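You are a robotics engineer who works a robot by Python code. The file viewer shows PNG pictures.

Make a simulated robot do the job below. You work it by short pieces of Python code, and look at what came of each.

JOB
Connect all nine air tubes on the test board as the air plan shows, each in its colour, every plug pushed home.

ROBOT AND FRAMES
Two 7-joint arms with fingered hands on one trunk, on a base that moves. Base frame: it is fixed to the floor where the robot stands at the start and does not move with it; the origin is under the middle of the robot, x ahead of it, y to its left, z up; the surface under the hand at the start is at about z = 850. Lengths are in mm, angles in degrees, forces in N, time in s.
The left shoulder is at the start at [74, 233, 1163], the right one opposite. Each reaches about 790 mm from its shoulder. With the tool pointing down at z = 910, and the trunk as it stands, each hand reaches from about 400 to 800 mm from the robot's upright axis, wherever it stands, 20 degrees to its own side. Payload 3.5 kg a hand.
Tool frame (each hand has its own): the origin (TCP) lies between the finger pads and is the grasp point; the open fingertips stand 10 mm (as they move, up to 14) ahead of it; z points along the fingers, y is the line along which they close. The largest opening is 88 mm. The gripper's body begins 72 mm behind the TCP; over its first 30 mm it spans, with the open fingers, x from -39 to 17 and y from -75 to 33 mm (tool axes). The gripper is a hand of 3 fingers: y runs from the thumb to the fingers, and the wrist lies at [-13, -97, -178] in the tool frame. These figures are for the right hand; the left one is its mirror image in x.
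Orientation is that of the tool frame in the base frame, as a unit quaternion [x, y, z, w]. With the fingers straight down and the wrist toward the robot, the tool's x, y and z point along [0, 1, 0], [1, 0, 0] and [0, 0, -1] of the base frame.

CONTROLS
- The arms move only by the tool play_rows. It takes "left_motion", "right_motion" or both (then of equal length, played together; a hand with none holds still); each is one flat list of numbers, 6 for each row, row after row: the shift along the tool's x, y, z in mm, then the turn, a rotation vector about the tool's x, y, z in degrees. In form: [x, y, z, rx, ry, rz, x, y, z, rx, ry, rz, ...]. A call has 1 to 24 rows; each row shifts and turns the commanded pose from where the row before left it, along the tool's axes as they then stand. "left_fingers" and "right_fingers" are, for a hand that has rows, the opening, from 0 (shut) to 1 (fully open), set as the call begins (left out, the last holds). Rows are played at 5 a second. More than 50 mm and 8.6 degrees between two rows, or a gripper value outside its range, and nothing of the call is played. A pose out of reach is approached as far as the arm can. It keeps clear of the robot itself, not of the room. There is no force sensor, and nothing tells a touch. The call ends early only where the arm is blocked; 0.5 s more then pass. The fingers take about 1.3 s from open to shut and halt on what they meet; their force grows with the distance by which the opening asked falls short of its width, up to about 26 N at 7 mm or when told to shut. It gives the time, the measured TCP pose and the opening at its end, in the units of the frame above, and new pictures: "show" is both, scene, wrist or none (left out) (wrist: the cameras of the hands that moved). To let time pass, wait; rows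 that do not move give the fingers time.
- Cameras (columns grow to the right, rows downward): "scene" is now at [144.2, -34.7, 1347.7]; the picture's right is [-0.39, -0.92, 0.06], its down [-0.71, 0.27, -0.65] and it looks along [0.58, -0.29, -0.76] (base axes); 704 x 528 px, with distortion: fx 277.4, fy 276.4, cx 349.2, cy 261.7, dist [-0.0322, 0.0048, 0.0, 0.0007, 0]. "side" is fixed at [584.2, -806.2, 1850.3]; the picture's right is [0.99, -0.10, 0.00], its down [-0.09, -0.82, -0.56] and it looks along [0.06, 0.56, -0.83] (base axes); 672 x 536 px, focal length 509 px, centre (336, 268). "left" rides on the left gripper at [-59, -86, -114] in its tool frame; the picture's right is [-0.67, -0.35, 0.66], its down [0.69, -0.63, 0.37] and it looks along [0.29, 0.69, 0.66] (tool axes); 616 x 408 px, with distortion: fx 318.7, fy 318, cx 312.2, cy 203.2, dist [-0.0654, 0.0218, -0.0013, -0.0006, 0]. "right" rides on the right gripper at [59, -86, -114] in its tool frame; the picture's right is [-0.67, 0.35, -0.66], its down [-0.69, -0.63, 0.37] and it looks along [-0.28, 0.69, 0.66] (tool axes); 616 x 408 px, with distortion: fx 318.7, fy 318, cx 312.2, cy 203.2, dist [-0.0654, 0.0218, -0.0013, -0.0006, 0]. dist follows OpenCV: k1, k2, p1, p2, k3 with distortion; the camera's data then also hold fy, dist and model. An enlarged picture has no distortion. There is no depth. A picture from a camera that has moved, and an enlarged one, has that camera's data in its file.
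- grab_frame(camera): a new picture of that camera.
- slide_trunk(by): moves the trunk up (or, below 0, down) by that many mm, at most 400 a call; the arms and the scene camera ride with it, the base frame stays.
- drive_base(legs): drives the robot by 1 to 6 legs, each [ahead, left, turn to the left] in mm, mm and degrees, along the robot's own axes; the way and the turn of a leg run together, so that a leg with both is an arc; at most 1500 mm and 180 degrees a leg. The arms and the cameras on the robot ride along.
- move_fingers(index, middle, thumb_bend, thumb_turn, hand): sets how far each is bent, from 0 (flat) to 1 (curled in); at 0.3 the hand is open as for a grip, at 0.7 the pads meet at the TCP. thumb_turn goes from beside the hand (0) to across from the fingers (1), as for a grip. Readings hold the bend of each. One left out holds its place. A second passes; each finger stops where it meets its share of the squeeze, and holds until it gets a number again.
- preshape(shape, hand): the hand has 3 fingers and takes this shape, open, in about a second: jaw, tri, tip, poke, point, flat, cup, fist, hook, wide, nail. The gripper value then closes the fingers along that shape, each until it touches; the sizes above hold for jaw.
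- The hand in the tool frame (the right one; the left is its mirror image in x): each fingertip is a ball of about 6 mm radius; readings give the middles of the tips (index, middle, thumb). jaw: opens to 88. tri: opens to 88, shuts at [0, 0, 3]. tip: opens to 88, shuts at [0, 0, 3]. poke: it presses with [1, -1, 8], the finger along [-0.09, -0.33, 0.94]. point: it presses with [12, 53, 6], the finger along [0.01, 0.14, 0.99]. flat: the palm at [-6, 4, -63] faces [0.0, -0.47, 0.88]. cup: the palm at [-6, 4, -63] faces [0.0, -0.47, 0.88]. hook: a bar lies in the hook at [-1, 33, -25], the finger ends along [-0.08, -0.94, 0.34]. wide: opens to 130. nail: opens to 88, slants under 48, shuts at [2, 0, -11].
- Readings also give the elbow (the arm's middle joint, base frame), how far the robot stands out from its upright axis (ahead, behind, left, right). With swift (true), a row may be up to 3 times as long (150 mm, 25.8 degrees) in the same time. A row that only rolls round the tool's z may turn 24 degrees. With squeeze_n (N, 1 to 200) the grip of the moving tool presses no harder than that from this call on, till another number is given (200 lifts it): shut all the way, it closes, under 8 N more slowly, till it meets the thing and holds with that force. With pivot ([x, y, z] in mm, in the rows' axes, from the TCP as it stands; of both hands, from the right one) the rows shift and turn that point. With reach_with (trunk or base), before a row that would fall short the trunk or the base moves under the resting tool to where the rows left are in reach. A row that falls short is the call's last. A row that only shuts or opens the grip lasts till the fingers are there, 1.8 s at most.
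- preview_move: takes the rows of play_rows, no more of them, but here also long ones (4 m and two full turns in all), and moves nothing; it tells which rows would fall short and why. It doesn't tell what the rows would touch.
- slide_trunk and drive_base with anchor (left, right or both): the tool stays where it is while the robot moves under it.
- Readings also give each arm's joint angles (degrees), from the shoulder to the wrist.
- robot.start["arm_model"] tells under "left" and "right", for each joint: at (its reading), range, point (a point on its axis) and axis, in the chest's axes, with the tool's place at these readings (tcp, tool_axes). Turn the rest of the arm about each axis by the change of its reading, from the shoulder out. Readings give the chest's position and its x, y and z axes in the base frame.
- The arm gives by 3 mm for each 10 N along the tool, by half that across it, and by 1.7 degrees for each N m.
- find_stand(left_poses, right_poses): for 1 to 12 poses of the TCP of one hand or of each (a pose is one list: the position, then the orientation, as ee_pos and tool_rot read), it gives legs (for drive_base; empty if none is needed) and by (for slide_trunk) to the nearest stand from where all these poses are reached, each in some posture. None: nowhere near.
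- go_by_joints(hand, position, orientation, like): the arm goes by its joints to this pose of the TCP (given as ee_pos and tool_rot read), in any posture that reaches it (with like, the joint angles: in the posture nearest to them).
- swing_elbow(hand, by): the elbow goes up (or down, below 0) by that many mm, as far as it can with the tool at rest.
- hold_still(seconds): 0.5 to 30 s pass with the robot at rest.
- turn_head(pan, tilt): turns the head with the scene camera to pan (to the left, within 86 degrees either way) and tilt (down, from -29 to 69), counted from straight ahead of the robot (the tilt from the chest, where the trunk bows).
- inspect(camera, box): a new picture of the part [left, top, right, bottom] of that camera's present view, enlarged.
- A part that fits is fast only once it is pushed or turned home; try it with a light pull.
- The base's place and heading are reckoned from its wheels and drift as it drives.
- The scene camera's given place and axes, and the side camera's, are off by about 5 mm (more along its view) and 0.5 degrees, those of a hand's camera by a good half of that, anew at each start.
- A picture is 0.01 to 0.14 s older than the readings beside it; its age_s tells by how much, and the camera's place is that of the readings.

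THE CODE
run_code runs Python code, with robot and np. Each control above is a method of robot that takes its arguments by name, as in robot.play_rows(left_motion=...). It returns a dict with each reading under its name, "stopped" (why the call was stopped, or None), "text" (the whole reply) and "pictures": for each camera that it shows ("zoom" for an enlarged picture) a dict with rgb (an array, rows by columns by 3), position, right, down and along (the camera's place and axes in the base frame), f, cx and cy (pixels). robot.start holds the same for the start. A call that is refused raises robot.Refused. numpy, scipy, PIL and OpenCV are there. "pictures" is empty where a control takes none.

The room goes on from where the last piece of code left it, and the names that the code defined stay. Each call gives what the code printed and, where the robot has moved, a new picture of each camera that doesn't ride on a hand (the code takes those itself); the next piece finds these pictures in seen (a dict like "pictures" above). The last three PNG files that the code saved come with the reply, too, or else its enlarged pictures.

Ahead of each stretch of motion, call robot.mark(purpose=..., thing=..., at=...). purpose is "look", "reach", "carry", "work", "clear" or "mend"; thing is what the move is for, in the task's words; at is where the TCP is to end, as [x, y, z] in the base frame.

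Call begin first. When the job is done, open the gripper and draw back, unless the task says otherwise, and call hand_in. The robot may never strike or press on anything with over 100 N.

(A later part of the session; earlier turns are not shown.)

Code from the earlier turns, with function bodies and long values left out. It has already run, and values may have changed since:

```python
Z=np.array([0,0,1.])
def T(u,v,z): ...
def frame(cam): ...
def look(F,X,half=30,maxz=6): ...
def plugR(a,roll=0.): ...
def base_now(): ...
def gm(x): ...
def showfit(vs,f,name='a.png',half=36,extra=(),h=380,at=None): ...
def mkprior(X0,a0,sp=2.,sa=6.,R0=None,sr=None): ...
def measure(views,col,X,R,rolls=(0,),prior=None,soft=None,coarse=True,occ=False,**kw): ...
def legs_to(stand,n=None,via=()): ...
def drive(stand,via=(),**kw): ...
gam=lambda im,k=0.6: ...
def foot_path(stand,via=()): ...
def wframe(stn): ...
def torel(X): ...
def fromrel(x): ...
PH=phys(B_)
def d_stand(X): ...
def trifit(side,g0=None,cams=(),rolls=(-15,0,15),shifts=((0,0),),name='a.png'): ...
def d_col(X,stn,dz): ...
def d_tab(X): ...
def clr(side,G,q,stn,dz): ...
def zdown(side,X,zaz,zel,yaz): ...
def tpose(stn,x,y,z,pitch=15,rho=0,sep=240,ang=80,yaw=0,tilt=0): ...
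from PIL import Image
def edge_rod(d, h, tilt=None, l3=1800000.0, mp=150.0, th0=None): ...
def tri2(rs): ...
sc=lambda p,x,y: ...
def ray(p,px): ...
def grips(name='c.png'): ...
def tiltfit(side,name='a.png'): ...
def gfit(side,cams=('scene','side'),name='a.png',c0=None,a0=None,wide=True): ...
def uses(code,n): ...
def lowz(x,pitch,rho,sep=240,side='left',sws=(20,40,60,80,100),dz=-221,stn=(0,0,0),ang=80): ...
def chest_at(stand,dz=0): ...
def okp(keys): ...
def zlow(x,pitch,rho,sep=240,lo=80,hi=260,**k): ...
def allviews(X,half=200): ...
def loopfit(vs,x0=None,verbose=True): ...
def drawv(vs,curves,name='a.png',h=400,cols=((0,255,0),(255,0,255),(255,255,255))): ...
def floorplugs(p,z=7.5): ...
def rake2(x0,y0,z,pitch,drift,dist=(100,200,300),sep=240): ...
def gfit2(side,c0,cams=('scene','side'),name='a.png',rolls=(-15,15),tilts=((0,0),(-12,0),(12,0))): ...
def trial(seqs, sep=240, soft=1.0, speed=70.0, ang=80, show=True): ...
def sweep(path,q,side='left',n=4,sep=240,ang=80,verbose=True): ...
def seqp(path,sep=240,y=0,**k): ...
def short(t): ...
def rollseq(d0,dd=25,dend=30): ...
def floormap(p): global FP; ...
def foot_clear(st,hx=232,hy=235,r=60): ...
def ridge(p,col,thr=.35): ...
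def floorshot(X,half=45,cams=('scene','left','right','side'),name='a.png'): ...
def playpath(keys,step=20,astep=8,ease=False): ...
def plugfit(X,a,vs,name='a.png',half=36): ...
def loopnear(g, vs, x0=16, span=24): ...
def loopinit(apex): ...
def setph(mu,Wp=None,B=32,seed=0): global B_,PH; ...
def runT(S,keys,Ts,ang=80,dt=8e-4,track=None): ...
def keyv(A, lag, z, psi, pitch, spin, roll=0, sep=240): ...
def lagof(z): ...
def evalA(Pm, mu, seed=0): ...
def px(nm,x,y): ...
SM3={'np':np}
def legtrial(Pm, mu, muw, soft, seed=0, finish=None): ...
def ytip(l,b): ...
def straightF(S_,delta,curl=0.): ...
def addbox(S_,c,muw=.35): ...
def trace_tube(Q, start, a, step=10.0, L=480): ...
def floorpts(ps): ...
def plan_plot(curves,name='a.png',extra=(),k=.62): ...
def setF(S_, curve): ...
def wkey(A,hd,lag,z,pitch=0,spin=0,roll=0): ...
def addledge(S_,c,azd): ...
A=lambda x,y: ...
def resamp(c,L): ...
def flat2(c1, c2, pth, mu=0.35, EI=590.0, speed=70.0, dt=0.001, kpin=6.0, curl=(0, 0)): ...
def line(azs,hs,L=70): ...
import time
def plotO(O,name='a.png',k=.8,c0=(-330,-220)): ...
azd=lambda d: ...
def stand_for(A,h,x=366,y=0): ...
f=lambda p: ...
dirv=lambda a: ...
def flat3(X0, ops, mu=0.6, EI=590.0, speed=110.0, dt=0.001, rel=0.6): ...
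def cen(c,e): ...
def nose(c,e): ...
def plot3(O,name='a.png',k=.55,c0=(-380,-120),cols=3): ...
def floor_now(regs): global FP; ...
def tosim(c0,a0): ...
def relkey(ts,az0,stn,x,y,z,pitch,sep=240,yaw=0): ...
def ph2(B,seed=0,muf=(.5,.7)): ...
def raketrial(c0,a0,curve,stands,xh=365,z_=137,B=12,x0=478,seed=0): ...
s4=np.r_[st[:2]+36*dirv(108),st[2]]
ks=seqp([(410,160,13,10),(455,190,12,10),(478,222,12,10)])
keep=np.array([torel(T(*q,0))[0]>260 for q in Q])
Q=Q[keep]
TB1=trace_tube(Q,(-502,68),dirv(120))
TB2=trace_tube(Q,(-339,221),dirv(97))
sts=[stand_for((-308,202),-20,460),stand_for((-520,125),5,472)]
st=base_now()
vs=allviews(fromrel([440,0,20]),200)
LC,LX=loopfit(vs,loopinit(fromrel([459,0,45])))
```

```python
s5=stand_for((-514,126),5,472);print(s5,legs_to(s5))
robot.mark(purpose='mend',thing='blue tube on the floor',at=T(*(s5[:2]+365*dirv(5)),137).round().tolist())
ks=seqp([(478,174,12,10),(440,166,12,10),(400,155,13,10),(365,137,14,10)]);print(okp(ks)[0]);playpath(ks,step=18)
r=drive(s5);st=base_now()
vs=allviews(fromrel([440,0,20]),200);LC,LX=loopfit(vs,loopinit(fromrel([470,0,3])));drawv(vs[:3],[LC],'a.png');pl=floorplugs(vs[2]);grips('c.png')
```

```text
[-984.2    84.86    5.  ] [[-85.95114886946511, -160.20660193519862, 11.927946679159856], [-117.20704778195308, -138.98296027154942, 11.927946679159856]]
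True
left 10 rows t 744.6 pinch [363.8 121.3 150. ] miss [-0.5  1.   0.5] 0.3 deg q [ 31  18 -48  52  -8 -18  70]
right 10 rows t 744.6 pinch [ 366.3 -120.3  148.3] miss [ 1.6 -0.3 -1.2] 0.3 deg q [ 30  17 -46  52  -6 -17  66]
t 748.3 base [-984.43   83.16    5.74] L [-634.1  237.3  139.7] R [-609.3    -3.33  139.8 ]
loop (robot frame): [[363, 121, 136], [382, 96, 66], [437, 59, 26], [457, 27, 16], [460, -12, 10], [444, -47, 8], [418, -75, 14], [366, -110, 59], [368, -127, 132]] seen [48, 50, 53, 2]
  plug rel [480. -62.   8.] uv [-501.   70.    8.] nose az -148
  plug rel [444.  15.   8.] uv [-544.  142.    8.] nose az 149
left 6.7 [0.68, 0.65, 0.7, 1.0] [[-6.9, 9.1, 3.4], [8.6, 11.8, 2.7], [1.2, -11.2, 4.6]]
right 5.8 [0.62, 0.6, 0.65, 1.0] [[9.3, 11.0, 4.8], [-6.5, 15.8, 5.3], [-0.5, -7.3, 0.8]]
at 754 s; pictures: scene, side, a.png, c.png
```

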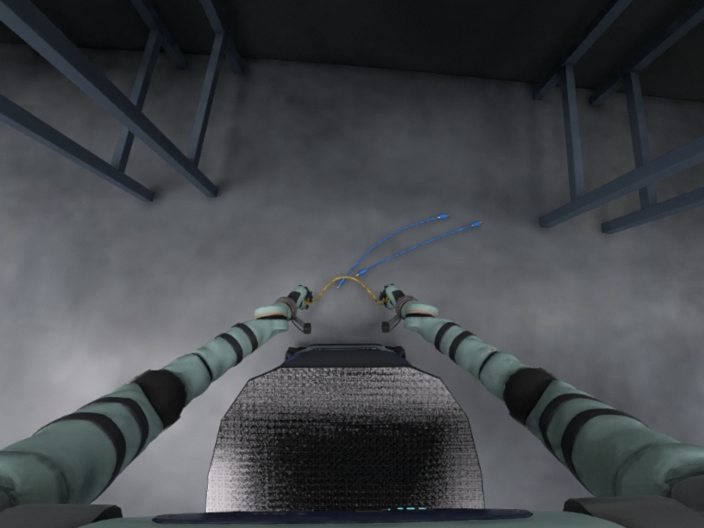

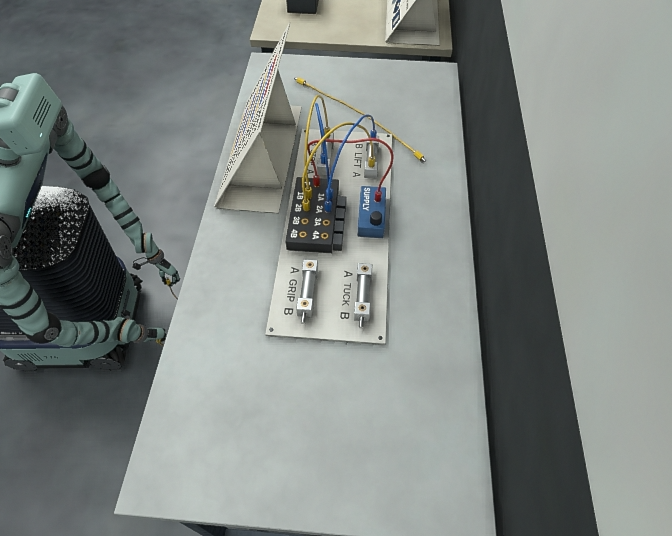

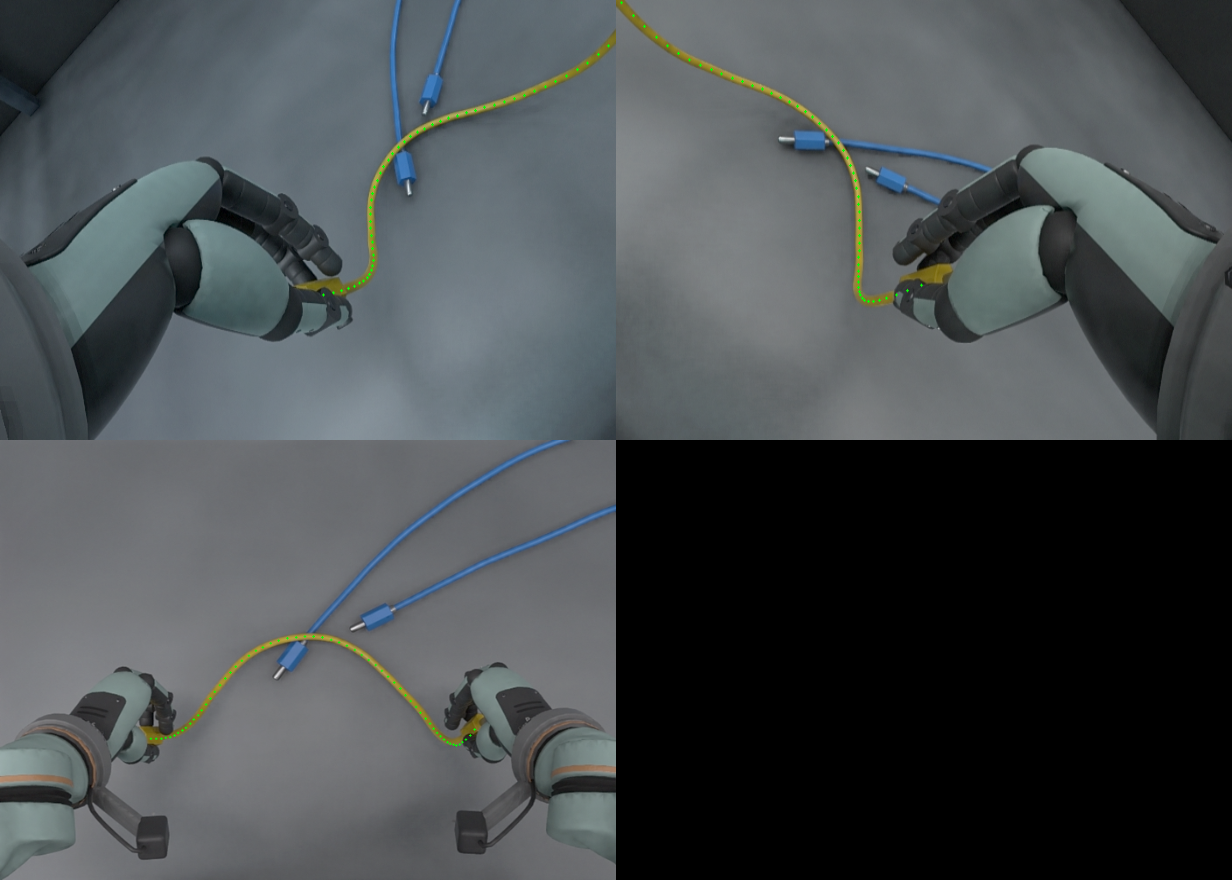

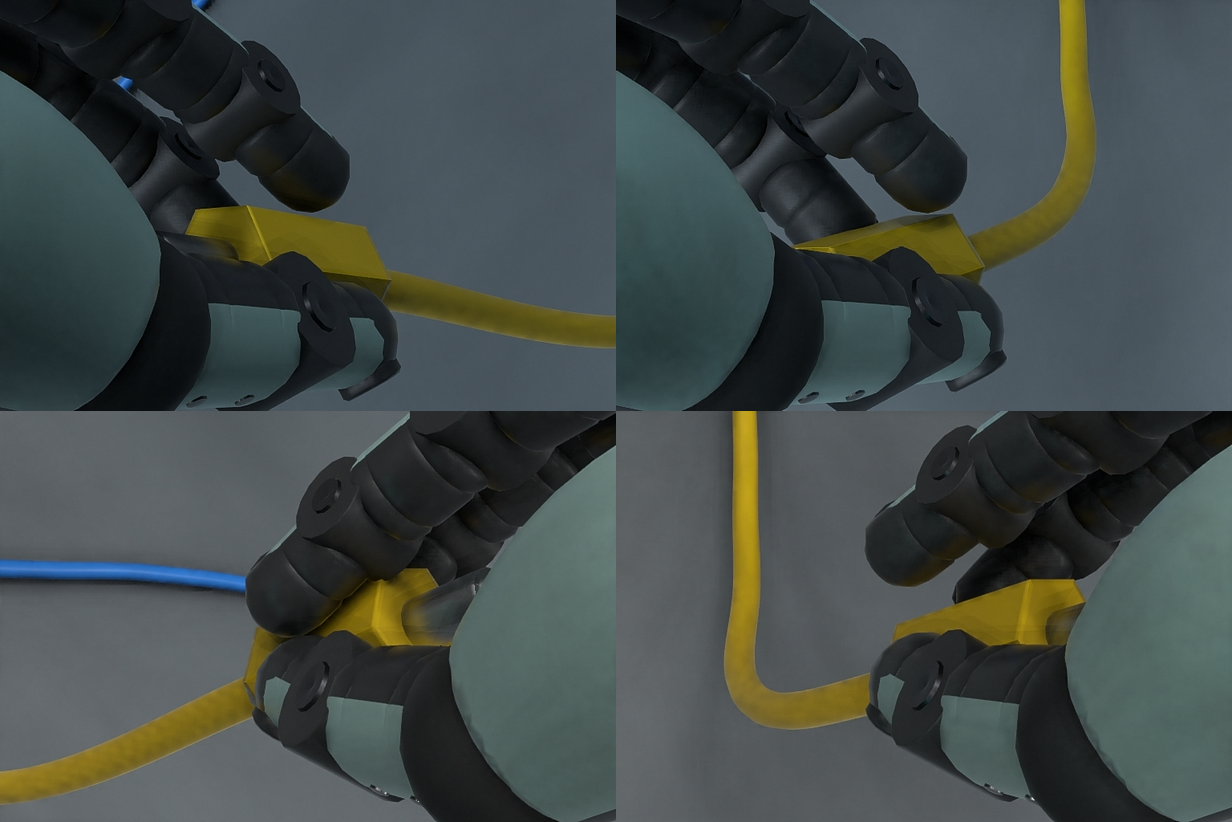

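```python
Q,ps=floor_now((((-470,60),130),((-330,-200),170)));keep=np.array([torel(T(*q,0))[0]>260 for q in Q]);Q=Q[keep];FP=Q[::3]
TB2=trace_tube(Q,(-544,142),dirv(149));TB1=trace_tube(Q,(-501,70),dirv(120));print(TB2[::4].round().tolist(),TB1[::8].round().tolist())
def captrial(c0,a0,curve,cl,azl,hd,Pm,seed=0,muf=(.35,.65),noise=2.):
    # columns: pitch, z drag, lag drag, z lift, lag lift, swing, lag low, z low, final lead
    B=len(Pm);ts,az0=tosim(np.array(c0,float),a0);ph2(B,seed,muf);r=np.random.default_rng(seed+1);pit,zd,ld,zl,ll,sw,lw,zw,fin=Pm.T;o=np.ones(B);h=hd-az0;e=dirv(h);n=dirv(h+90);A=np.array([16.,0])+r.normal(0,noise,(B,2))
    kk=lambda x,y,z:keyv(A+e*(x*o)[:,None]+n*(y*o)[:,None],0,z,h-180,pit,0);nat=180*np.sin(np.radians(pit))
    keys=[kk(-32+nat,0,195),kk(-32+nat,0,168),kk(ld,0,zd),kk(ll,0,zl),kk(ll,sw,zl),kk(lw,sw,zw),kk(fin,sw,zw),kk(fin-15,sw,205),kk(fin+10,sw,290)]
    S_=SM3['newU'](keys[0],80,**{**PH,'win':(7,17)});setF(S_,ts(curve));addledge(S_,np.ones((B,1))*ts(cl),(azl-az0)*o);S_.K=6;S_.sT=np.zeros((B,10,6,3))
    return S_,runT(S_,keys,(.4,1.1,.9,.8,.8,.8,.6,.7)),keys
def capreport(lg,Pm,idx=None):
    for b in (range(len(Pm)) if idx is None else idx): print(Pm[b].round().astype(int).tolist(),' | '.join('%s %d %s'%(l_[1][b].round().astype(int).tolist(),round(float(azd(l_[2][b,:2]))),l_[0][b]) for l_ in (lg[1],lg[2],lg[3],lg[4],lg[5],lg[7])))
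Pm=np.array([[p_,158,60,zl,ll,sw,ll+15,160,ll+70] for p_ in (0,-10) for zl,ll in ((205,45),(215,40)) for sw in (-40,-50,-60,-70)],float)
t0=time.time();S_,lg,keys=captrial((-544,142),dirv(149),TB2,(-501,70),120,-22,Pm);print(time.time()-t0);capreport(lg,Pm);Image.new('RGB',(8,8)).save('a.png')
```

```text
[[-544.0, 142.0], [-510.0, 121.0], [-477.0, 98.0], [-445.0, 74.0], [-414.0, 49.0], [-387.0, 20.0], [-361.0, -11.0], [-336.0, -43.0], [-315.0, -77.0], [-298.0, -113.0], [-282.0, -149.0], [-266.0, -186.0], [-252.0, -224.0]] [[-501.0, 70.0], [-456.0, 4.0], [-416.0, -65.0], [-376.0, -135.0], [-341.0, -207.0], [-305.0, -278.0], [-272.0, -351.0]]
26.69418716430664
[0, 158, 60, 205, 45, -40, 60, 160, 115] [0, -1, 7] -3 [] | [-25, -10, 7] -7 [] | [-25, -10, 7] -7 [] | [-25, -10, 7] -7 [] | [-25, -10, 7] -7 [] | [-25, -10, 7] -7 []
[0, 158, 60, 205, 45, -50, 60, 160, 115] [0, -1, 7] -3 [] | [-33, -8, 24] -4 [19] | [-35, 36, 25] 12 [18] | [-33, 35, 18] 9 [9] | [-33, 35, 18] 9 [-1] | [-85, 22, 127] 1 [-22]
[0, 158, 60, 205, 45, -60, 60, 160, 115] [0, -1, 7] -2 [] | [-30, -9, 25] -4 [19] | [-34, 42, 26] 17 [18] | [-26, 29, 14] 4 [6] | [-26, 29, 16] 3 [-5] | [-80, 20, 130] 0 [-23]
[0, 158, 60, 205, 45, -70, 60, 160, 115] [2, -2, 8] -6 [] | [-31, -13, 25] -12 [20] | [-40, 41, 27] 8 [18] | [-39, 38, 19] 0 [11] | [-39, 36, 19] -3 [-1] | [-96, 27, 127] -11 [-16]
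[0, 158, 60, 215, 40, -40, 55, 160, 110] [0, -1, 7] -2 [] | [-27, -9, 32] -2 [19] | [-28, 27, 33] 13 [19] | [-24, 23, 8] 9 [17] | [-33, 6, 10] -1 [17] | [-75, -15, 11] -3 []
[0, 158, 60, 215, 40, -50, 55, 160, 110] [0, -1, 7] -2 [] | [-20, -9, 7] -5 [] | [-20, -9, 7] -5 [] | [-20, -9, 7] -5 [] | [-20, -9, 7] -5 [] | [-20, -9, 7] -5 []
[0, 158, 60, 215, 40, -60, 55, 160, 110] [0, -1, 7] -2 [] | [-30, -10, 33] -2 [19] | [-33, 43, 33] 18 [19] | [-25, 32, 14] 7 [12] | [-25, 32, 15] 8 [-3] | [-66, 24, 131] 7 [-33]
[0, 158, 60, 215, 40, -70, 55, 160, 110] [1, -2, 7] -4 [] | [-30, -11, 33] -8 [20] | [-34, 41, 34] 12 [20] | [-33, 38, 17] 4 [16] | [-33, 37, 17] 2 [-1] | [-71, 29, 129] -4 [-29]
[-10, 158, 60, 205, 45, -40, 60, 160, 115] [0, -1, 8] -3 [] | [-44, -13, 24] -6 [19] | [-46, 21, 25] 8 [18] | [-45, 17, 9] 6 [16] | [-46, 0, 11] -5 [16] | [-102, -25, 29] -14 []
[-10, 158, 60, 205, 45, -50, 60, 160, 115] [0, -1, 8] -2 [] | [-41, -13, 24] -1 [18] | [-49, 30, 24] 19 [19] | [-49, 29, 18] 15 [0] | [-49, 29, 18] 15 [3] | [-103, 14, 124] 16 [-11]
[-10, 158, 60, 205, 45, -60, 60, 160, 115] [0, -2, 7] -4 [] | [-42, -12, 25] -7 [19] | [-52, 37, 26] 12 [18] | [-52, 36, 23] 5 [2] | [-52, 35, 23] 4 [5] | [-108, 21, 125] -5 [-13]
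[-10, 158, 60, 205, 45, -70, 60, 160, 115] [1, -2, 8] -4 [] | [-46, -14, 25] -9 [19] | [-46, 40, 26] 11 [18] | [-39, 39, 19] 2 [-10] | [-36, 35, 19] -1 [-11] | [-82, 25, 134] -7 [-33]
[-10, 158, 60, 215, 40, -40, 55, 160, 110] [0, -1, 8] -1 [25] | [-47, -17, 33] -5 [19] | [-47, 18, 33] 9 [19] | [-46, 14, 9] 7 [16] | [-45, -4, 11] -4 [16] | [-110, -25, 65] -5 []
[-10, 158, 60, 215, 40, -50, 55, 160, 110] [1, -3, 7] -7 [] | [-45, -15, 8] -14 [] | [-45, -16, 7] -15 [] | [-45, -16, 7] -16 [] | [-45, -16, 7] -16 [] | [-44, -16, 7] -17 []
[-10, 158, 60, 215, 40, -60, 55, 160, 110] [0, -1, 7] -2 [] | [-43, -13, 33] -5 [19] | [-45, 40, 33] 16 [19] | [-39, 41, 19] 9 [-10] | [-39, 41, 19] 9 [-8] | [-92, 29, 126] 10 [-20]
[-10, 158, 60, 215, 40, -70, 55, 160, 110] [2, -2, 8] -6 [] | [-35, -12, 33] -10 [20] | [-47, 49, 33] 11 [20] | [-46, 49, 17] 2 [12] | [-46, 47, 17] -1 [11] | [-112, 35, 124] -11 [-3]
at 757 s; pictures: a.png
```

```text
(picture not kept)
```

```python
cfg=[(0,158,60,205,12),(0,158,60,205,22),(0,158,60,205,32),(0,150,70,205,25),(0,165,50,205,25),(8,158,65,205,45)]
Pm=np.array([[p_,zd,ld,zl,ll,-62,ll+15,160,ll+85] for p_,zd,ld,zl,ll in cfg for i in range(10)],float)
t0=time.time();S_,lg,keys=captrial((-544,142),dirv(149),TB2,(-501,70),120,-22,Pm,seed=3);print(time.time()-t0)
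for j,c in enumerate(cfg):
    I=range(10*j,10*j+10);print(c,'lifted',sum(lg[2][1][b,2]>15 for b in I),'x',np.median(lg[2][1][list(I),0]).round(),'low',[lg[4][1][b].round().astype(int).tolist() for b in I][:5],'under',[lg[5][0][b] for b in I],'end',[lg[7][0][b] for b in I])
```

```text
49.34512138366699
(0, 158, 60, 205, 12) lifted 3 x -17.0 low [[-20, -9, 7], [-16, -8, 7], [-20, -8, 7], [-18, -8, 7], [-24, -9, 7]] under [[], [], [], [], [], [17], [], [], [17], [17]] end [[], [], [], [], [], [], [], [], [], []]
(0, 158, 60, 205, 22) lifted 10 x -16.0 low [[-14, 33, 11], [-12, 33, 11], [-11, 31, 11], [-14, 28, 11], [-13, 32, 11]] under [[17], [17], [17], [16], [17], [17], [17], [17], [17], [17]] end [[], [], [], [], [], [], [], [], [], []]
(0, 158, 60, 205, 32) lifted 10 x -23.0 low [[-21, 35, 13], [-25, 35, 12], [-25, 30, 14], [-21, 32, 13], [-15, 36, 11]] under [[17], [17], [17], [17], [18], [17], [17], [17], [17], [17]] end [[], [], [], [], [], [], [], [], [], []]
(0, 150, 70, 205, 25) lifted 8 x -20.0 low [[-20, -7, 7], [-16, 28, 13], [-15, 32, 11], [-16, 35, 11], [-17, 33, 12]] under [[], [17], [17], [17], [17], [17], [], [17], [17], [17]] end [[], [], [], [], [], [], [], [], [], []]
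(0, 165, 50, 205, 25) lifted 8 x -17.0 low [[-15, 36, 11], [-16, -6, 7], [-15, 36, 11], [-18, 34, 11], [-21, 33, 12]] under [[18], [], [17], [17], [16], [17], [17], [17], [], [16]] end [[], [], [], [], [], [], [], [], [], []]
(8, 158, 65, 205, 45) lifted 8 x -23.0 low [[-22, 32, 13], [-22, 32, 13], [-23, -8, 7], [-23, 37, 13], [-23, -7, 7]] under [[-26], [-11], [], [-25], [], [-24], [18], [-26], [-24], [17]] end [[-42], [-30], [], [-31], [], [-37], [], [-30], [-46], []]
at 757 s; pictures: none, as the robot has not moved
```

```python
st=base_now();robot.mark(purpose='mend',thing='blue tube on the floor',at=fromrel([400,0,225]).round().tolist())
playpath(seqp([(410,162,13,10),(440,195,10,10),(430,228,5,10)]),step=18)
def pv(path,**k):
    ks=[tpose(st,x,y,z,p_,10,**k) for x,y,z,p_ in path];ok,t=okp(ks);return ok if ok else t[:300]
for xp in (365,380,395):
    print(xp,pv([(xp-66,0,215,0),(xp-66,0,168,0),(xp+44,0,158,0),(xp+29,0,207,0),(xp+29,-62,207,0),(xp+44,-62,160,0),(xp+110,-62,160,0)]))
robot.hold_still(seconds=0.5)
vs=allviews(fromrel([440,0,20]),200);LC,LX=loopfit(vs,loopinit(fromrel([430,0,50])));drawv(vs[:3],[LC],'a.png');pl=floorplugs(vs[2])
```

```text
left 8 rows t 759.8 pinch [428.  120.  238.9] miss [ 0.2 -0.5 -1.4] 0.4 deg q [ 29  28 -46  79  -2 -34  72]
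right 8 rows t 759.8 pinch [ 428.  -118.5  240.5] miss [0.2 2.2 0.2] 0.2 deg q [ 27  26 -43  79  -1 -34  68]
365 left hand would fall short: row 1 (row 1: the arm would meet the robot's body; short by 12.0 mm and 1.0 degrees; another posture of the arm reaches the last pose; with reach_with the robot looks for a place from which the rows are in reach)
right hand would fall short: row 1 (row 1: the arm would me
380 True
395 True
loop (robot frame): [[430, 123, 226], [435, 103, 151], [434, 64, 84], [430, 33, 61], [426, -4, 51], [423, -42, 58], [421, -72, 81], [422, -109, 149], [435, -122, 224]] seen [42, 48, 53, 0]
  plug rel [480. -62.   8.] uv [-501.   70.    8.] nose az -148
  plug rel [446.  13.   8.] uv [-542.  141.    8.] nose az 148
at 760 s; pictures: scene, side, a.png
```

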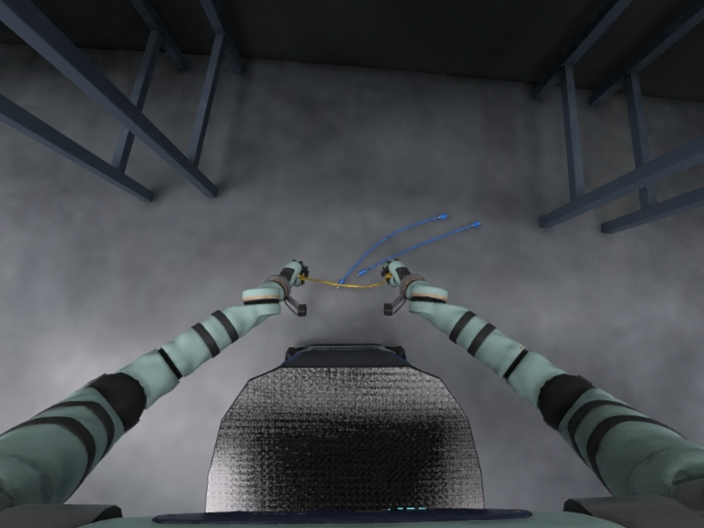

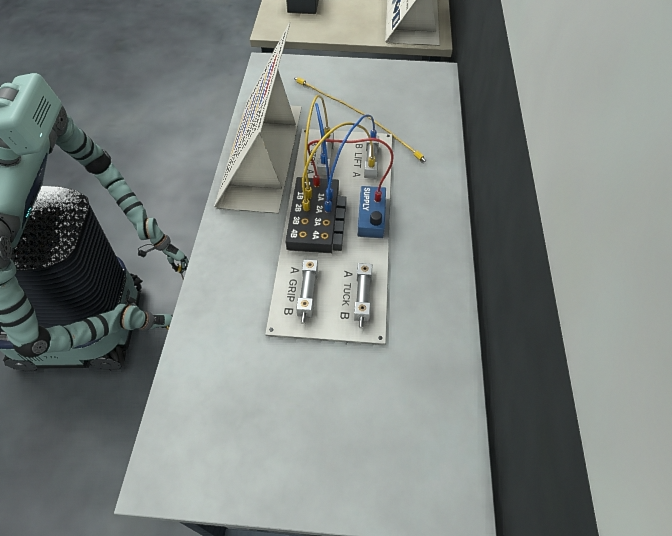

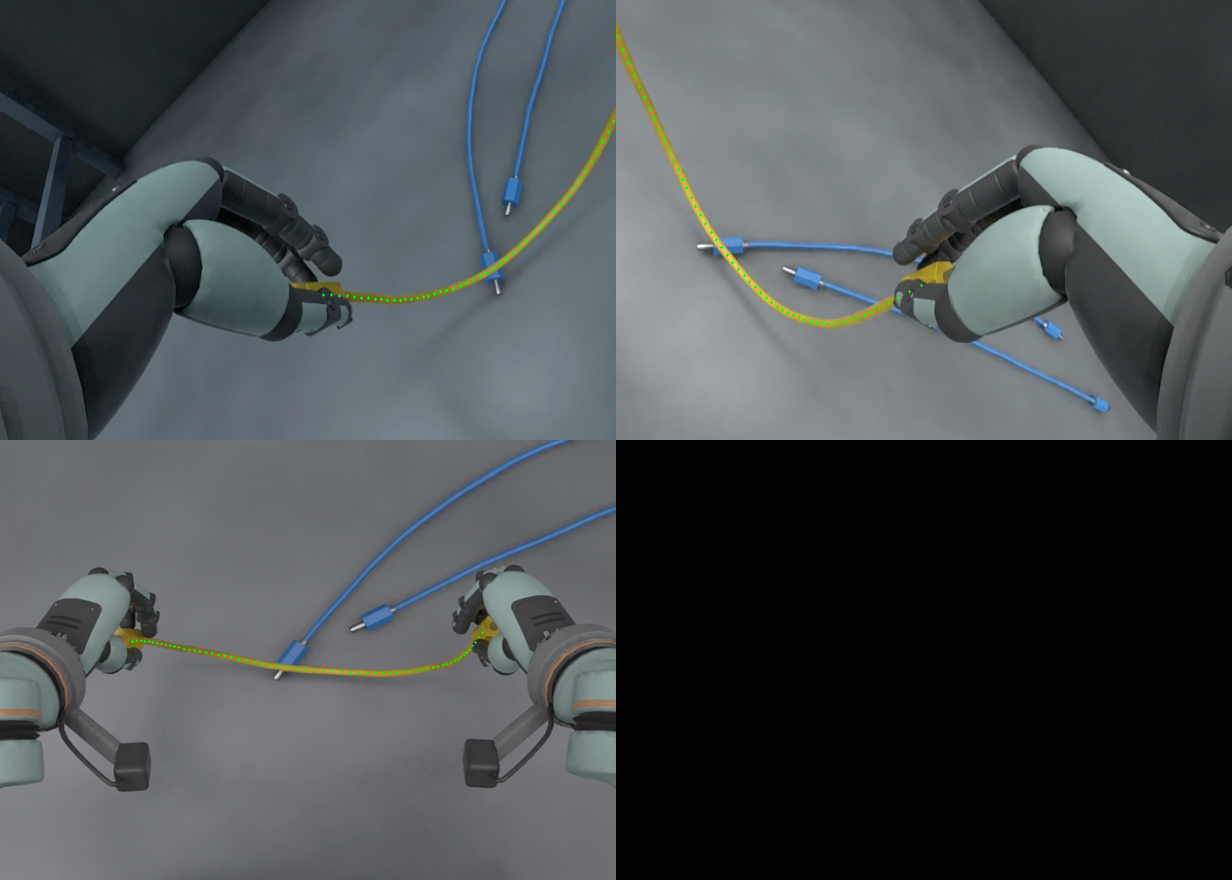

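```python
s6=stand_for((-555.6,149.5),-19,378,25);print(s6,foot_path(s6))
robot.mark(purpose='mend',thing='blue tube on the floor',at=T(*(s6[:2]+340*dirv(-19)+29*dirv(71)),190).round().tolist())
r=drive(s6);st=base_now()
p=look(frame('scene'),fromrel([410,10,5]),110);pl=floorplugs(p);cB=min(pl,key=lambda c:torel(c[0])[0]);tip=torel(cB[0]+27.4*cB[1]);print('tip',tip.round(1))
def tp(x,y,z,p_=0,**k): return tpose(st,x,y,z,p_,10,**k)
ks=[tp(370,tip[1],218,3),tp(tip[0]-30,tip[1]+2,190,2)];print(okp(ks)[0]);playpath(ks,step=20);robot.hold_still(seconds=0.6)
vs=allviews(fromrel([380,0,20]),160);LC,LX=loopfit(vs,loopinit(fromrel([tip[0]-25,tip[1],14])));drawv(vs[:3],[LC],'a.png');pl=floorplugs(vs[2])
```

```text
[-921.15  248.93  -19.  ] [145]
t 763.0 base [-920.5   250.9   -19.26] L [-475.18  221.02  230.8 ] R [-553.53   -4.15  231.2 ]
  plug rel [457. -36.   8.] uv [-501.   66.    8.] nose az -159
  plug rel [393.  18.   8.] uv [-543.  139.    8.] nose az 147
tip [366.3  24.7   7.5]
True
left 6 rows t 764.7 pinch [335.  147.4 202.7] miss [ 1.4 -0.8  0.5] 0.3 deg q [ 12  20 -34  74 -33 -17  74]
right 6 rows t 764.7 pinch [332.2 -93.7 201.2] miss [-1.   0.7 -1. ] 0.3 deg q [ 12  12 -33  72 -36 -19  72]
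loop (robot frame): [[338, 150, 190], [344, 134, 115], [342, 92, 50], [339, 60, 27], [336, 24, 15], [334, -14, 20], [331, -46, 42], [331, -82, 110], [341, -97, 185]] seen [40, 47, 53, 5]
  plug rel [457. -36.   8.] uv [-501.   66.    8.] nose az -155
  plug rel [393.  19.   8.] uv [-544.  139.    8.] nose az 148
at 765 s; pictures: scene, side, a.png
```

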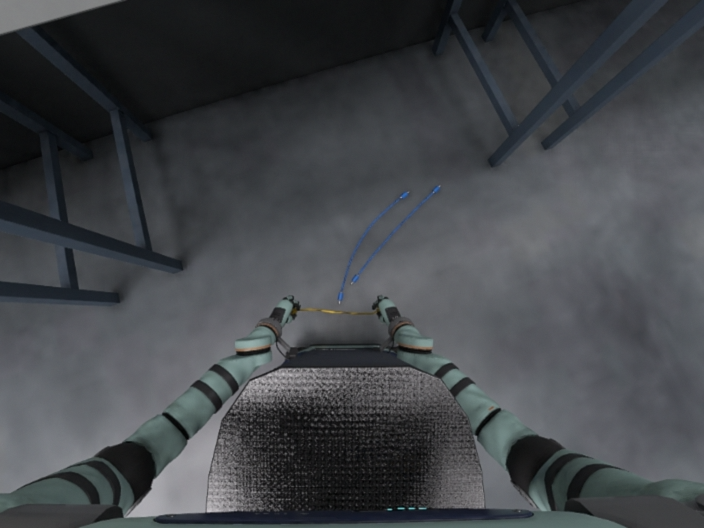

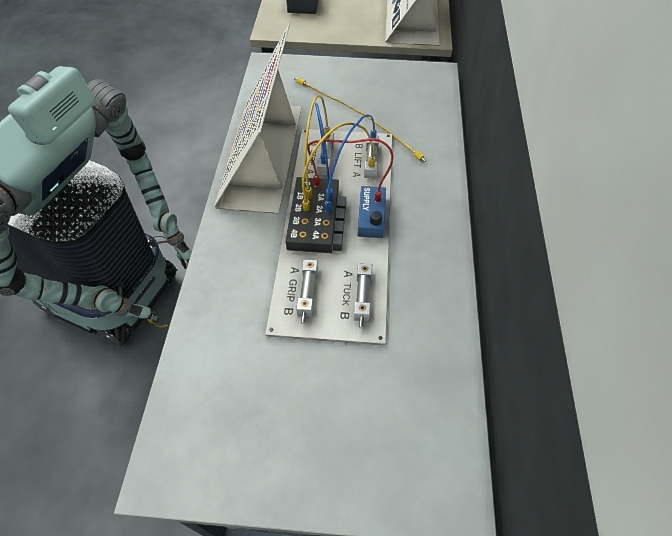

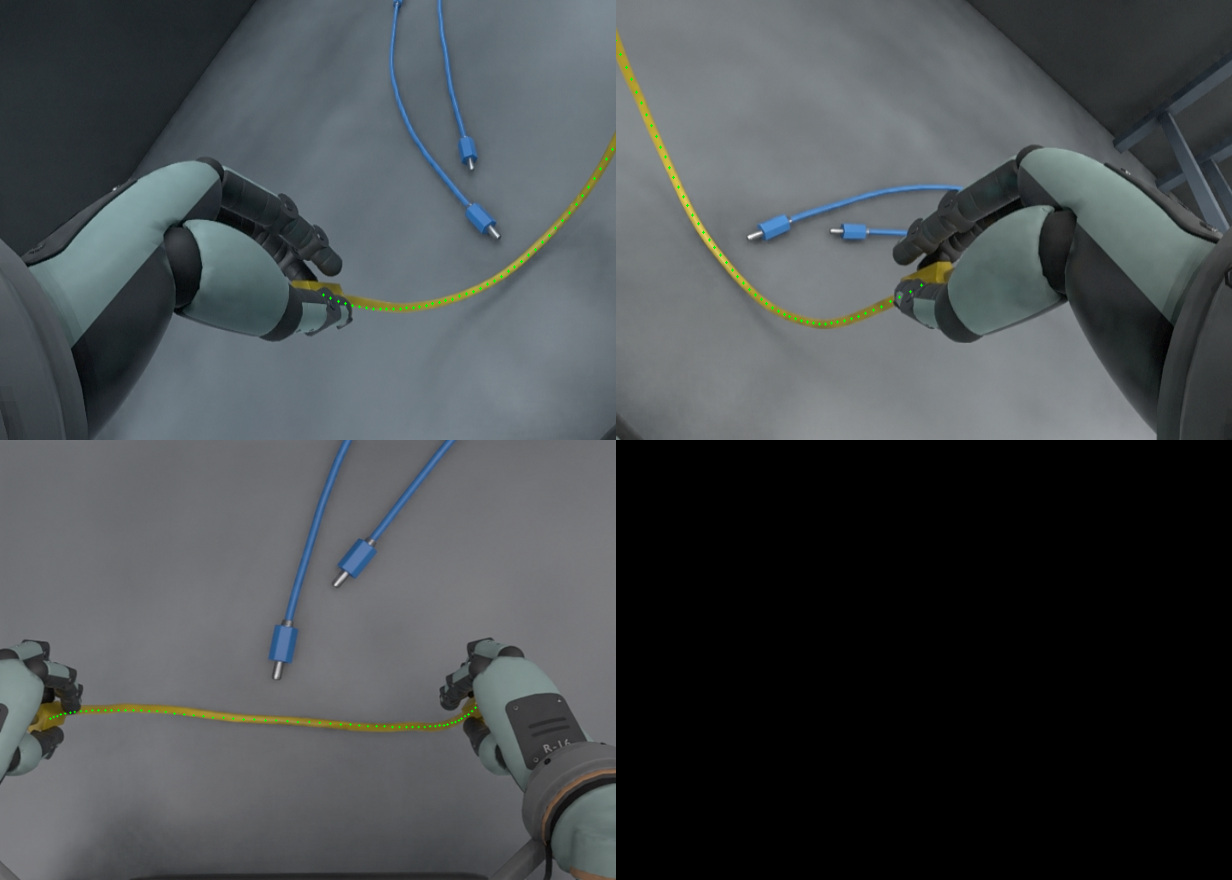

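```python
robot.mark(purpose='mend',thing='blue tube on the floor',at=fromrel([437,33,158]).round().tolist())
playpath([tp(345,34,169,1),tp(385,34,165,0),tp(440,33,158,0)],step=12)
def nearshot(Xrel,a,half=50):
    X=fromrel(Xrel);o=floorshot(X,half,('scene','left','right'),'a.png');vs=list(o.values());g=plugfit(X,a,vs,'b.png');c=loopnear(g,vs);return g,c,vs
gB,cL,vs=nearshot([394,18,8],cB[1])
```

```text
left 11 rows t 768.1 pinch [436.  155.  169.7] miss [-0.3  1.4 -0.4] 0.6 deg q [ 29  14 -28  50 -37  -5  73]
right 11 rows t 768.1 pinch [435.7 -88.4 170.3] miss [-1.4 -0.3  0.2] 0.4 deg q [ 31   5 -24  46 -45  -8  74]
plug rel [393.9  22.5   8.9] pitch 1.2 az 147 flat off 3 inl 0.66 n 112 [[0.0, 0.0], [-0.9, 1.2], [-1.3, 0.8]]
loop in plug frame: x 23.4 z -18.1 skew -11 slope 29 height -8.7 rms 0.13
at 770 s; pictures: scene, side, a.png, b.png
```

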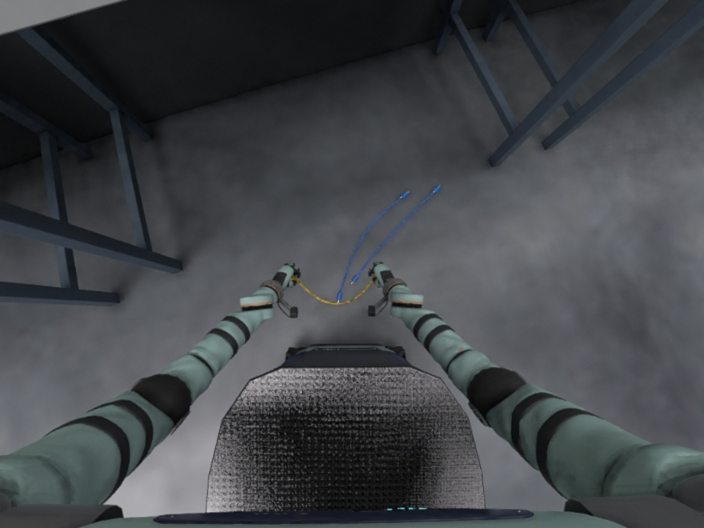

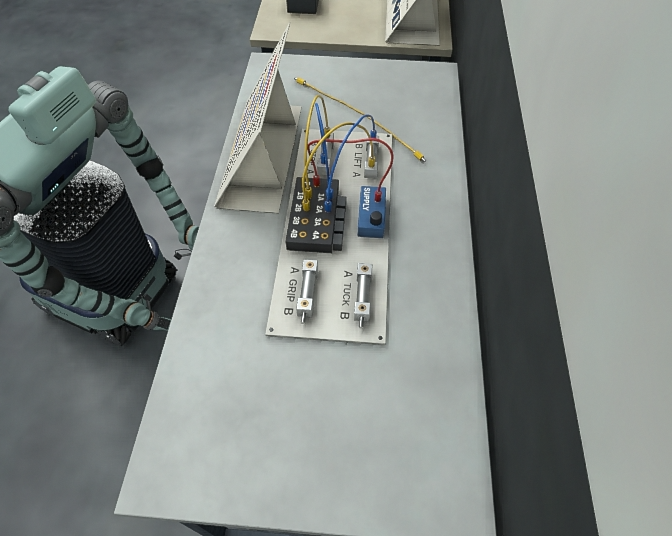

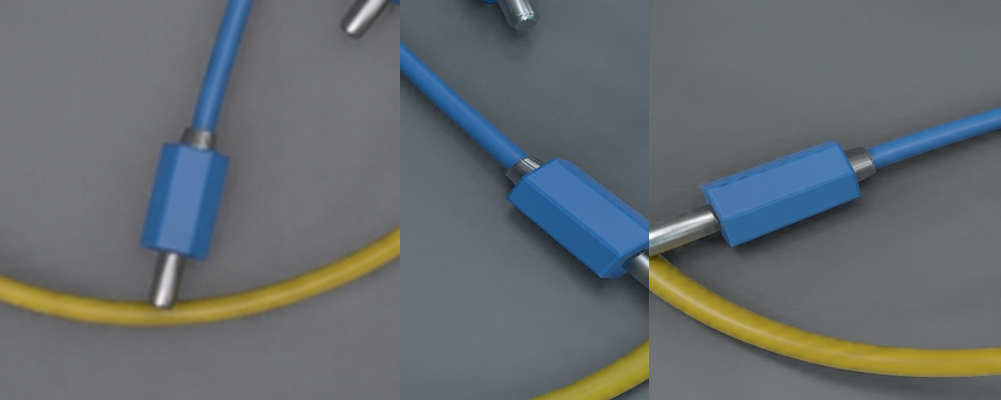

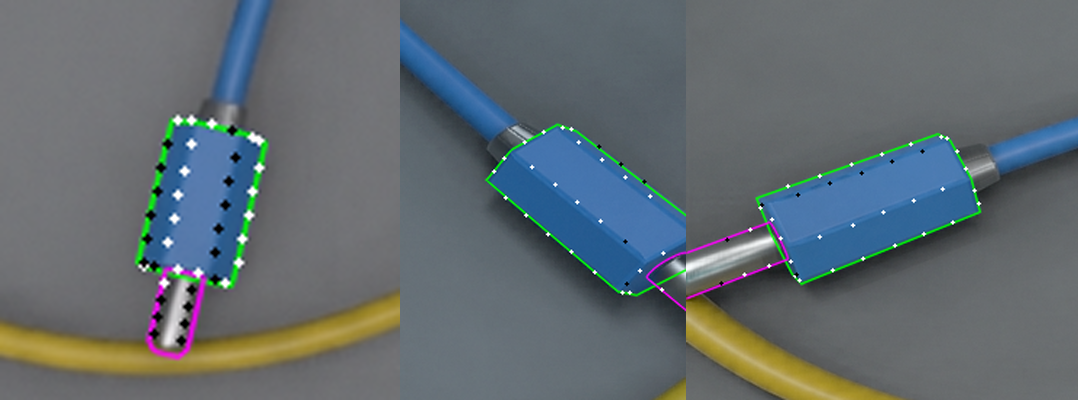

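```python
playpath([tp(457,33,156,0)],step=8)
gB,cL,vs=nearshot([386,22,8],gB['a'])
```

```text
left 3 rows t 773.8 pinch [451.4 153.2 166.4] miss [-2.4  0.4 -1.7] 0.3 deg q [ 32  13 -26  45 -39  -3  72]
right 3 rows t 773.8 pinch [455.2 -87.4 167.2] miss [ 1.4 -0.5 -0.9] 0.2 deg q [ 35   2 -17  39 -52  -3  72]
plug rel [393.9  22.5   9.6] pitch 1.4 az 146 flat off 1 inl 0.57 n 61 [[0.0, 0.0], [-0.1, -0.2]]
loop in plug frame: x 13.3 z -35.6 skew -33 slope -76 height -25.7 rms 0.22
at 776 s; pictures: scene, side, a.png, b.png
```

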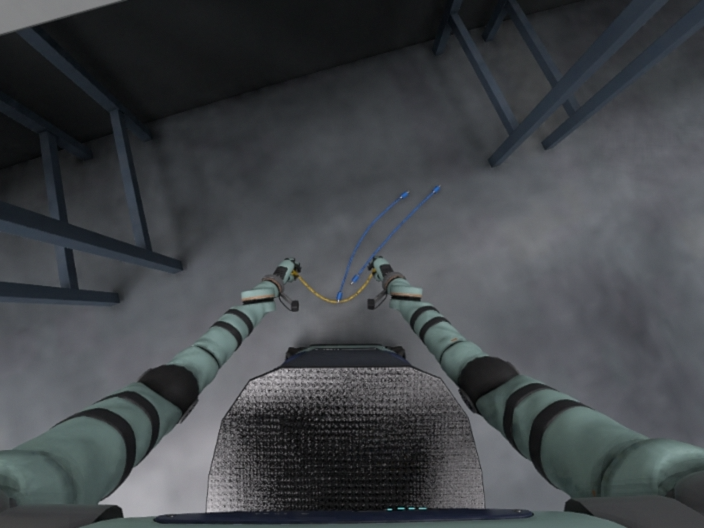

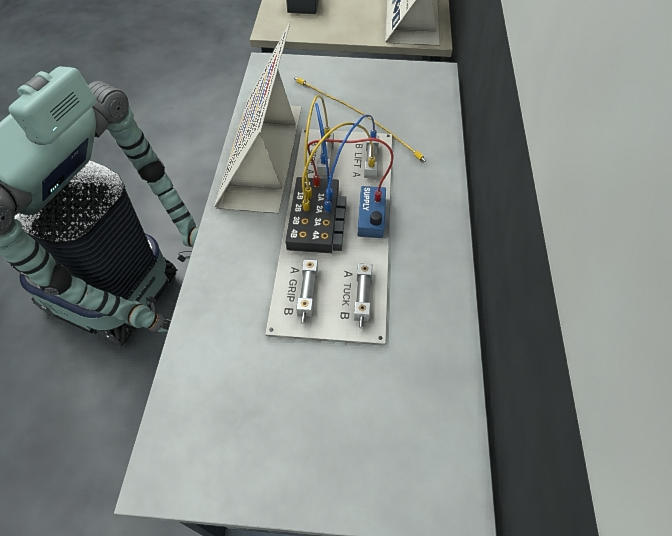

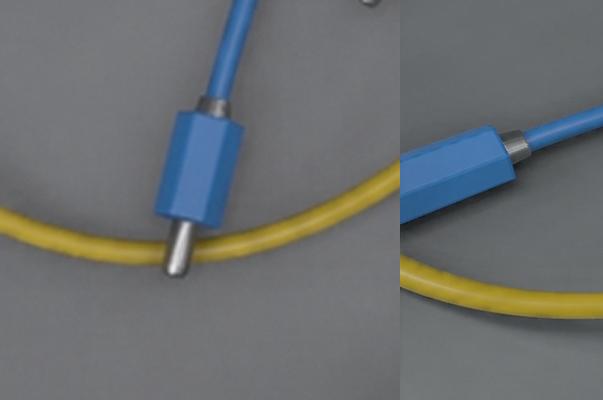

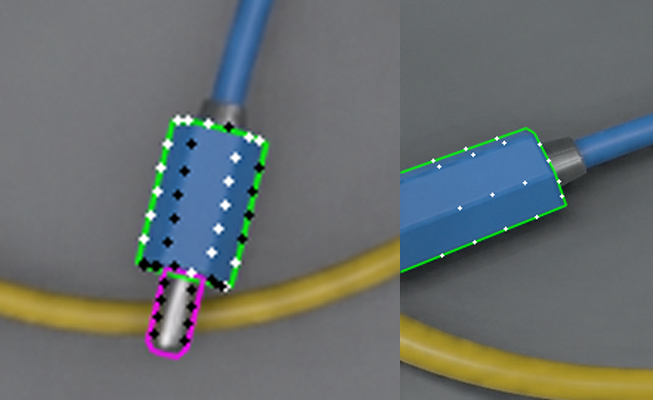

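```python
playpath([tp(464,33,157,0),tp(452,32,178,0),tp(436,30,205,0)],step=6)
robot.hold_still(seconds=0.5)
o=floorshot(fromrel([425,5,15]),70,('scene','left','right'),'a.png');pl=floorplugs(o['scene'],z=15)
```

```text
left 11 rows t 780.9 pinch [434.1 150.5 217.4] miss [ 1.1 -0.9  0.3] 0.1 deg q [ 27  27 -43  71 -21 -22  80]
right 11 rows t 780.9 pinch [432.3 -91.6 217.7] miss [-0.9 -0.8  0.6] 0.5 deg q [ 28  17 -40  68 -22 -26  75]
  plug rel [456. -36.  15.] uv [-502.   67.   15.] nose az 123
  plug rel [416.  24.  15.] uv [-520.  137.   15.] nose az 145
at 781 s; pictures: scene, side, a.png
```

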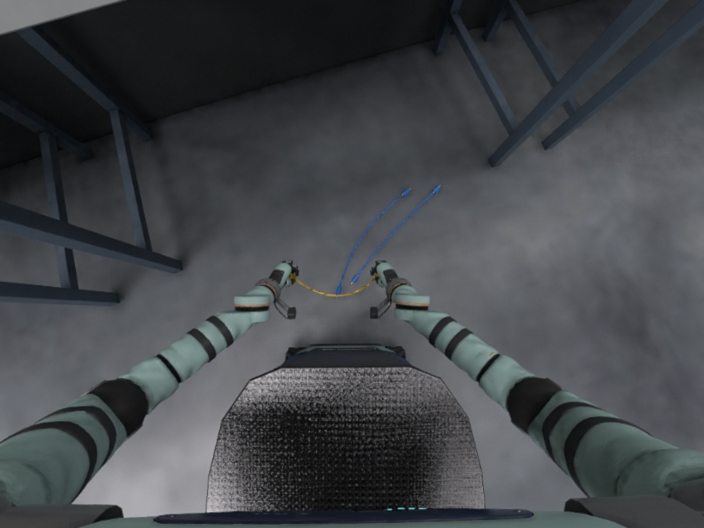

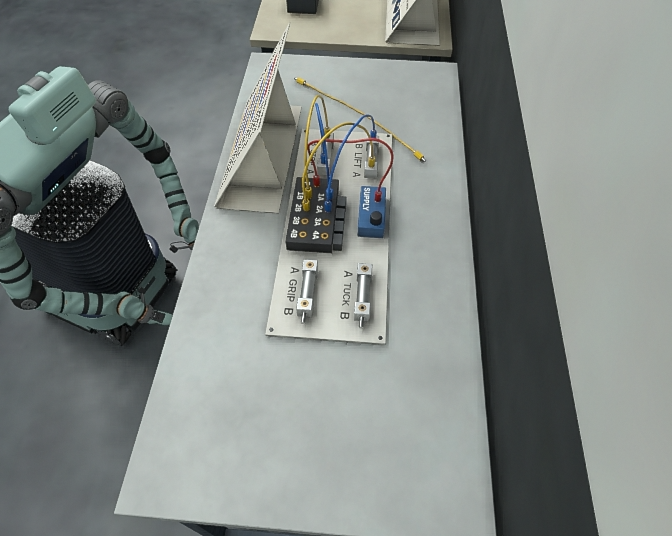

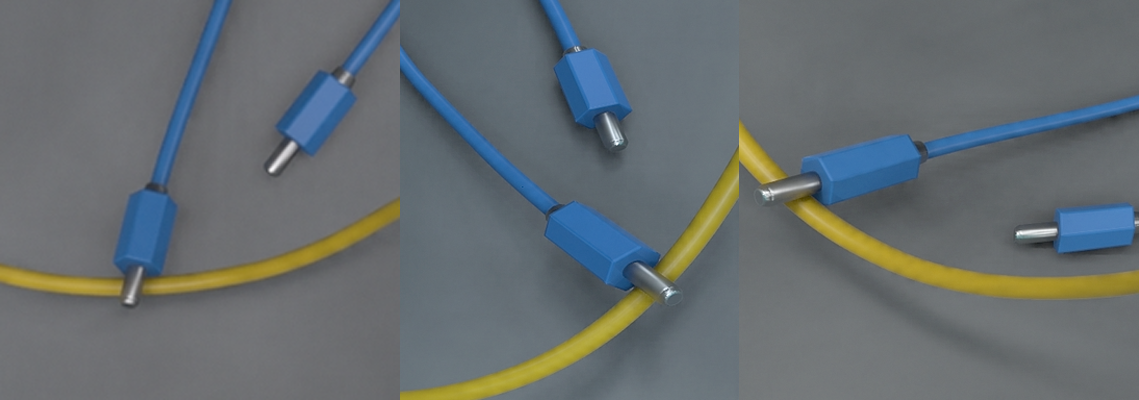

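```python
def plugfit2(Xrel,azr,vs,name=None,pits=(0,10,20),zs=(0,),half=36):
    best=None;o_,Rb_=wframe(base_now());a=Rb_@np.r_[dirv(azr),0]
    for pit in pits:
      for dz in zs:
        X=fromrel(Xrel)+Z*dz;a_=a*np.cos(np.radians(pit))+Z*np.sin(np.radians(pit));g=measure(vs,'b',X,plugR(a_,0),rolls=(0,20,40),prior=mkprior(X,a_,8,12),soft=[0]+[1.5]*(len(vs)-1))
        if g.get('score',0)>(best or {}).get('score',0): best=g
    g=best;ar=g['a']@Rb_;print('plug rel',torel(g['X']).round(1),'pitch %.1f'%np.degrees(np.arcsin(g['a'][2])),'az rel %.0f'%(azd(ar[:2])%360),'inl %.2f n %d'%(g['inl'],g['n']),g['off'].round(1).tolist());g['rel']=torel(g['X']);g['azr']=float(azd(ar[:2])%360)
    if name: showfit([dict(p,rgb=gam(p['rgb'],.7)) for p in vs],g,name,h=330,half=half)
    return g
vs=list(o.values());gT=plugfit2([415,24,25],165,vs,'a.png',pits=(10,18),zs=(-5,0,5));gL=plugfit2([457,-36,8],141,vs,'b.png',pits=(0,))
```

```text
plug rel [412.2  24.4  31. ] pitch 19.0 az rel 166 inl 0.60 n 128 [[0.0, 0.0], [0.1, -0.0], [0.3, -0.2]]
plug rel [456.6 -35.6   5.9] pitch -0.5 az rel 141 inl 0.70 n 130 [[0.0, 0.0], [0.1, -0.2], [0.5, 0.2]]
at 781 s; pictures: a.png, b.png
```

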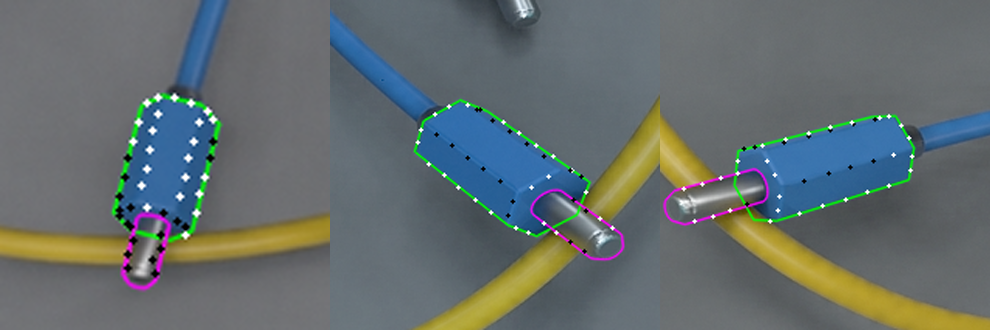

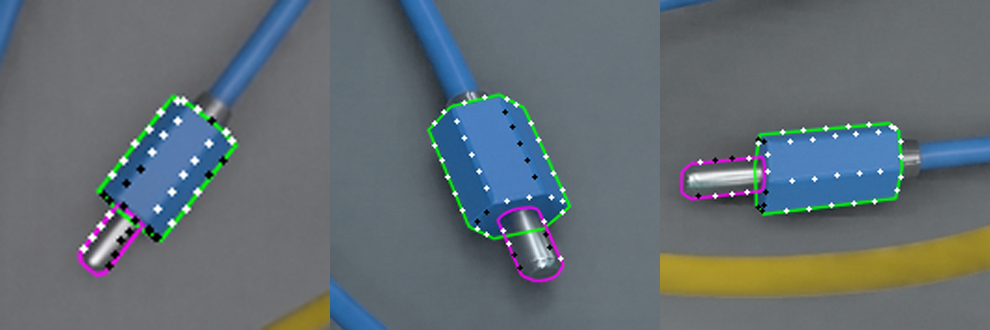

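```python
playpath([tp(438,18,211,0),tp(438,-38,211,0)],step=7)
robot.hold_still(seconds=0.5)
o=floorshot(fromrel([432,-32,20]),55,('scene','left','right'),'a.png');vs=list(o.values())
gT=plugfit2([415,-34,36],183,vs,'b.png',pits=(20,),zs=(-5,0,5));gL=plugfit2([457,-36,7],141,vs,None,pits=(0,))
```

```text
left 10 rows t 783.7 pinch [434.6  83.1 223.2] miss [-0.   0.3  0.1] 0.3 deg q [ 29  19 -44  70 -21 -30  80]
right 10 rows t 783.7 pinch [ 435.6 -157.   223.7] miss [1.4 1.  0.6] 0.2 deg q [ 26  27 -41  73 -15 -22  73]
plug rel [407.5 -34.2  39.5] pitch 21.9 az rel 197 inl 0.67 n 119 [[0.0, 0.0], [1.0, 1.1], [-0.8, -1.0]]
plug rel [456.4 -35.5   8.3] pitch 0.2 az rel 141 inl 0.56 n 120 [[0.0, 0.0], [0.9, 0.9], [-0.5, -0.5]]
at 784 s; pictures: scene, side, a.png, b.png
```

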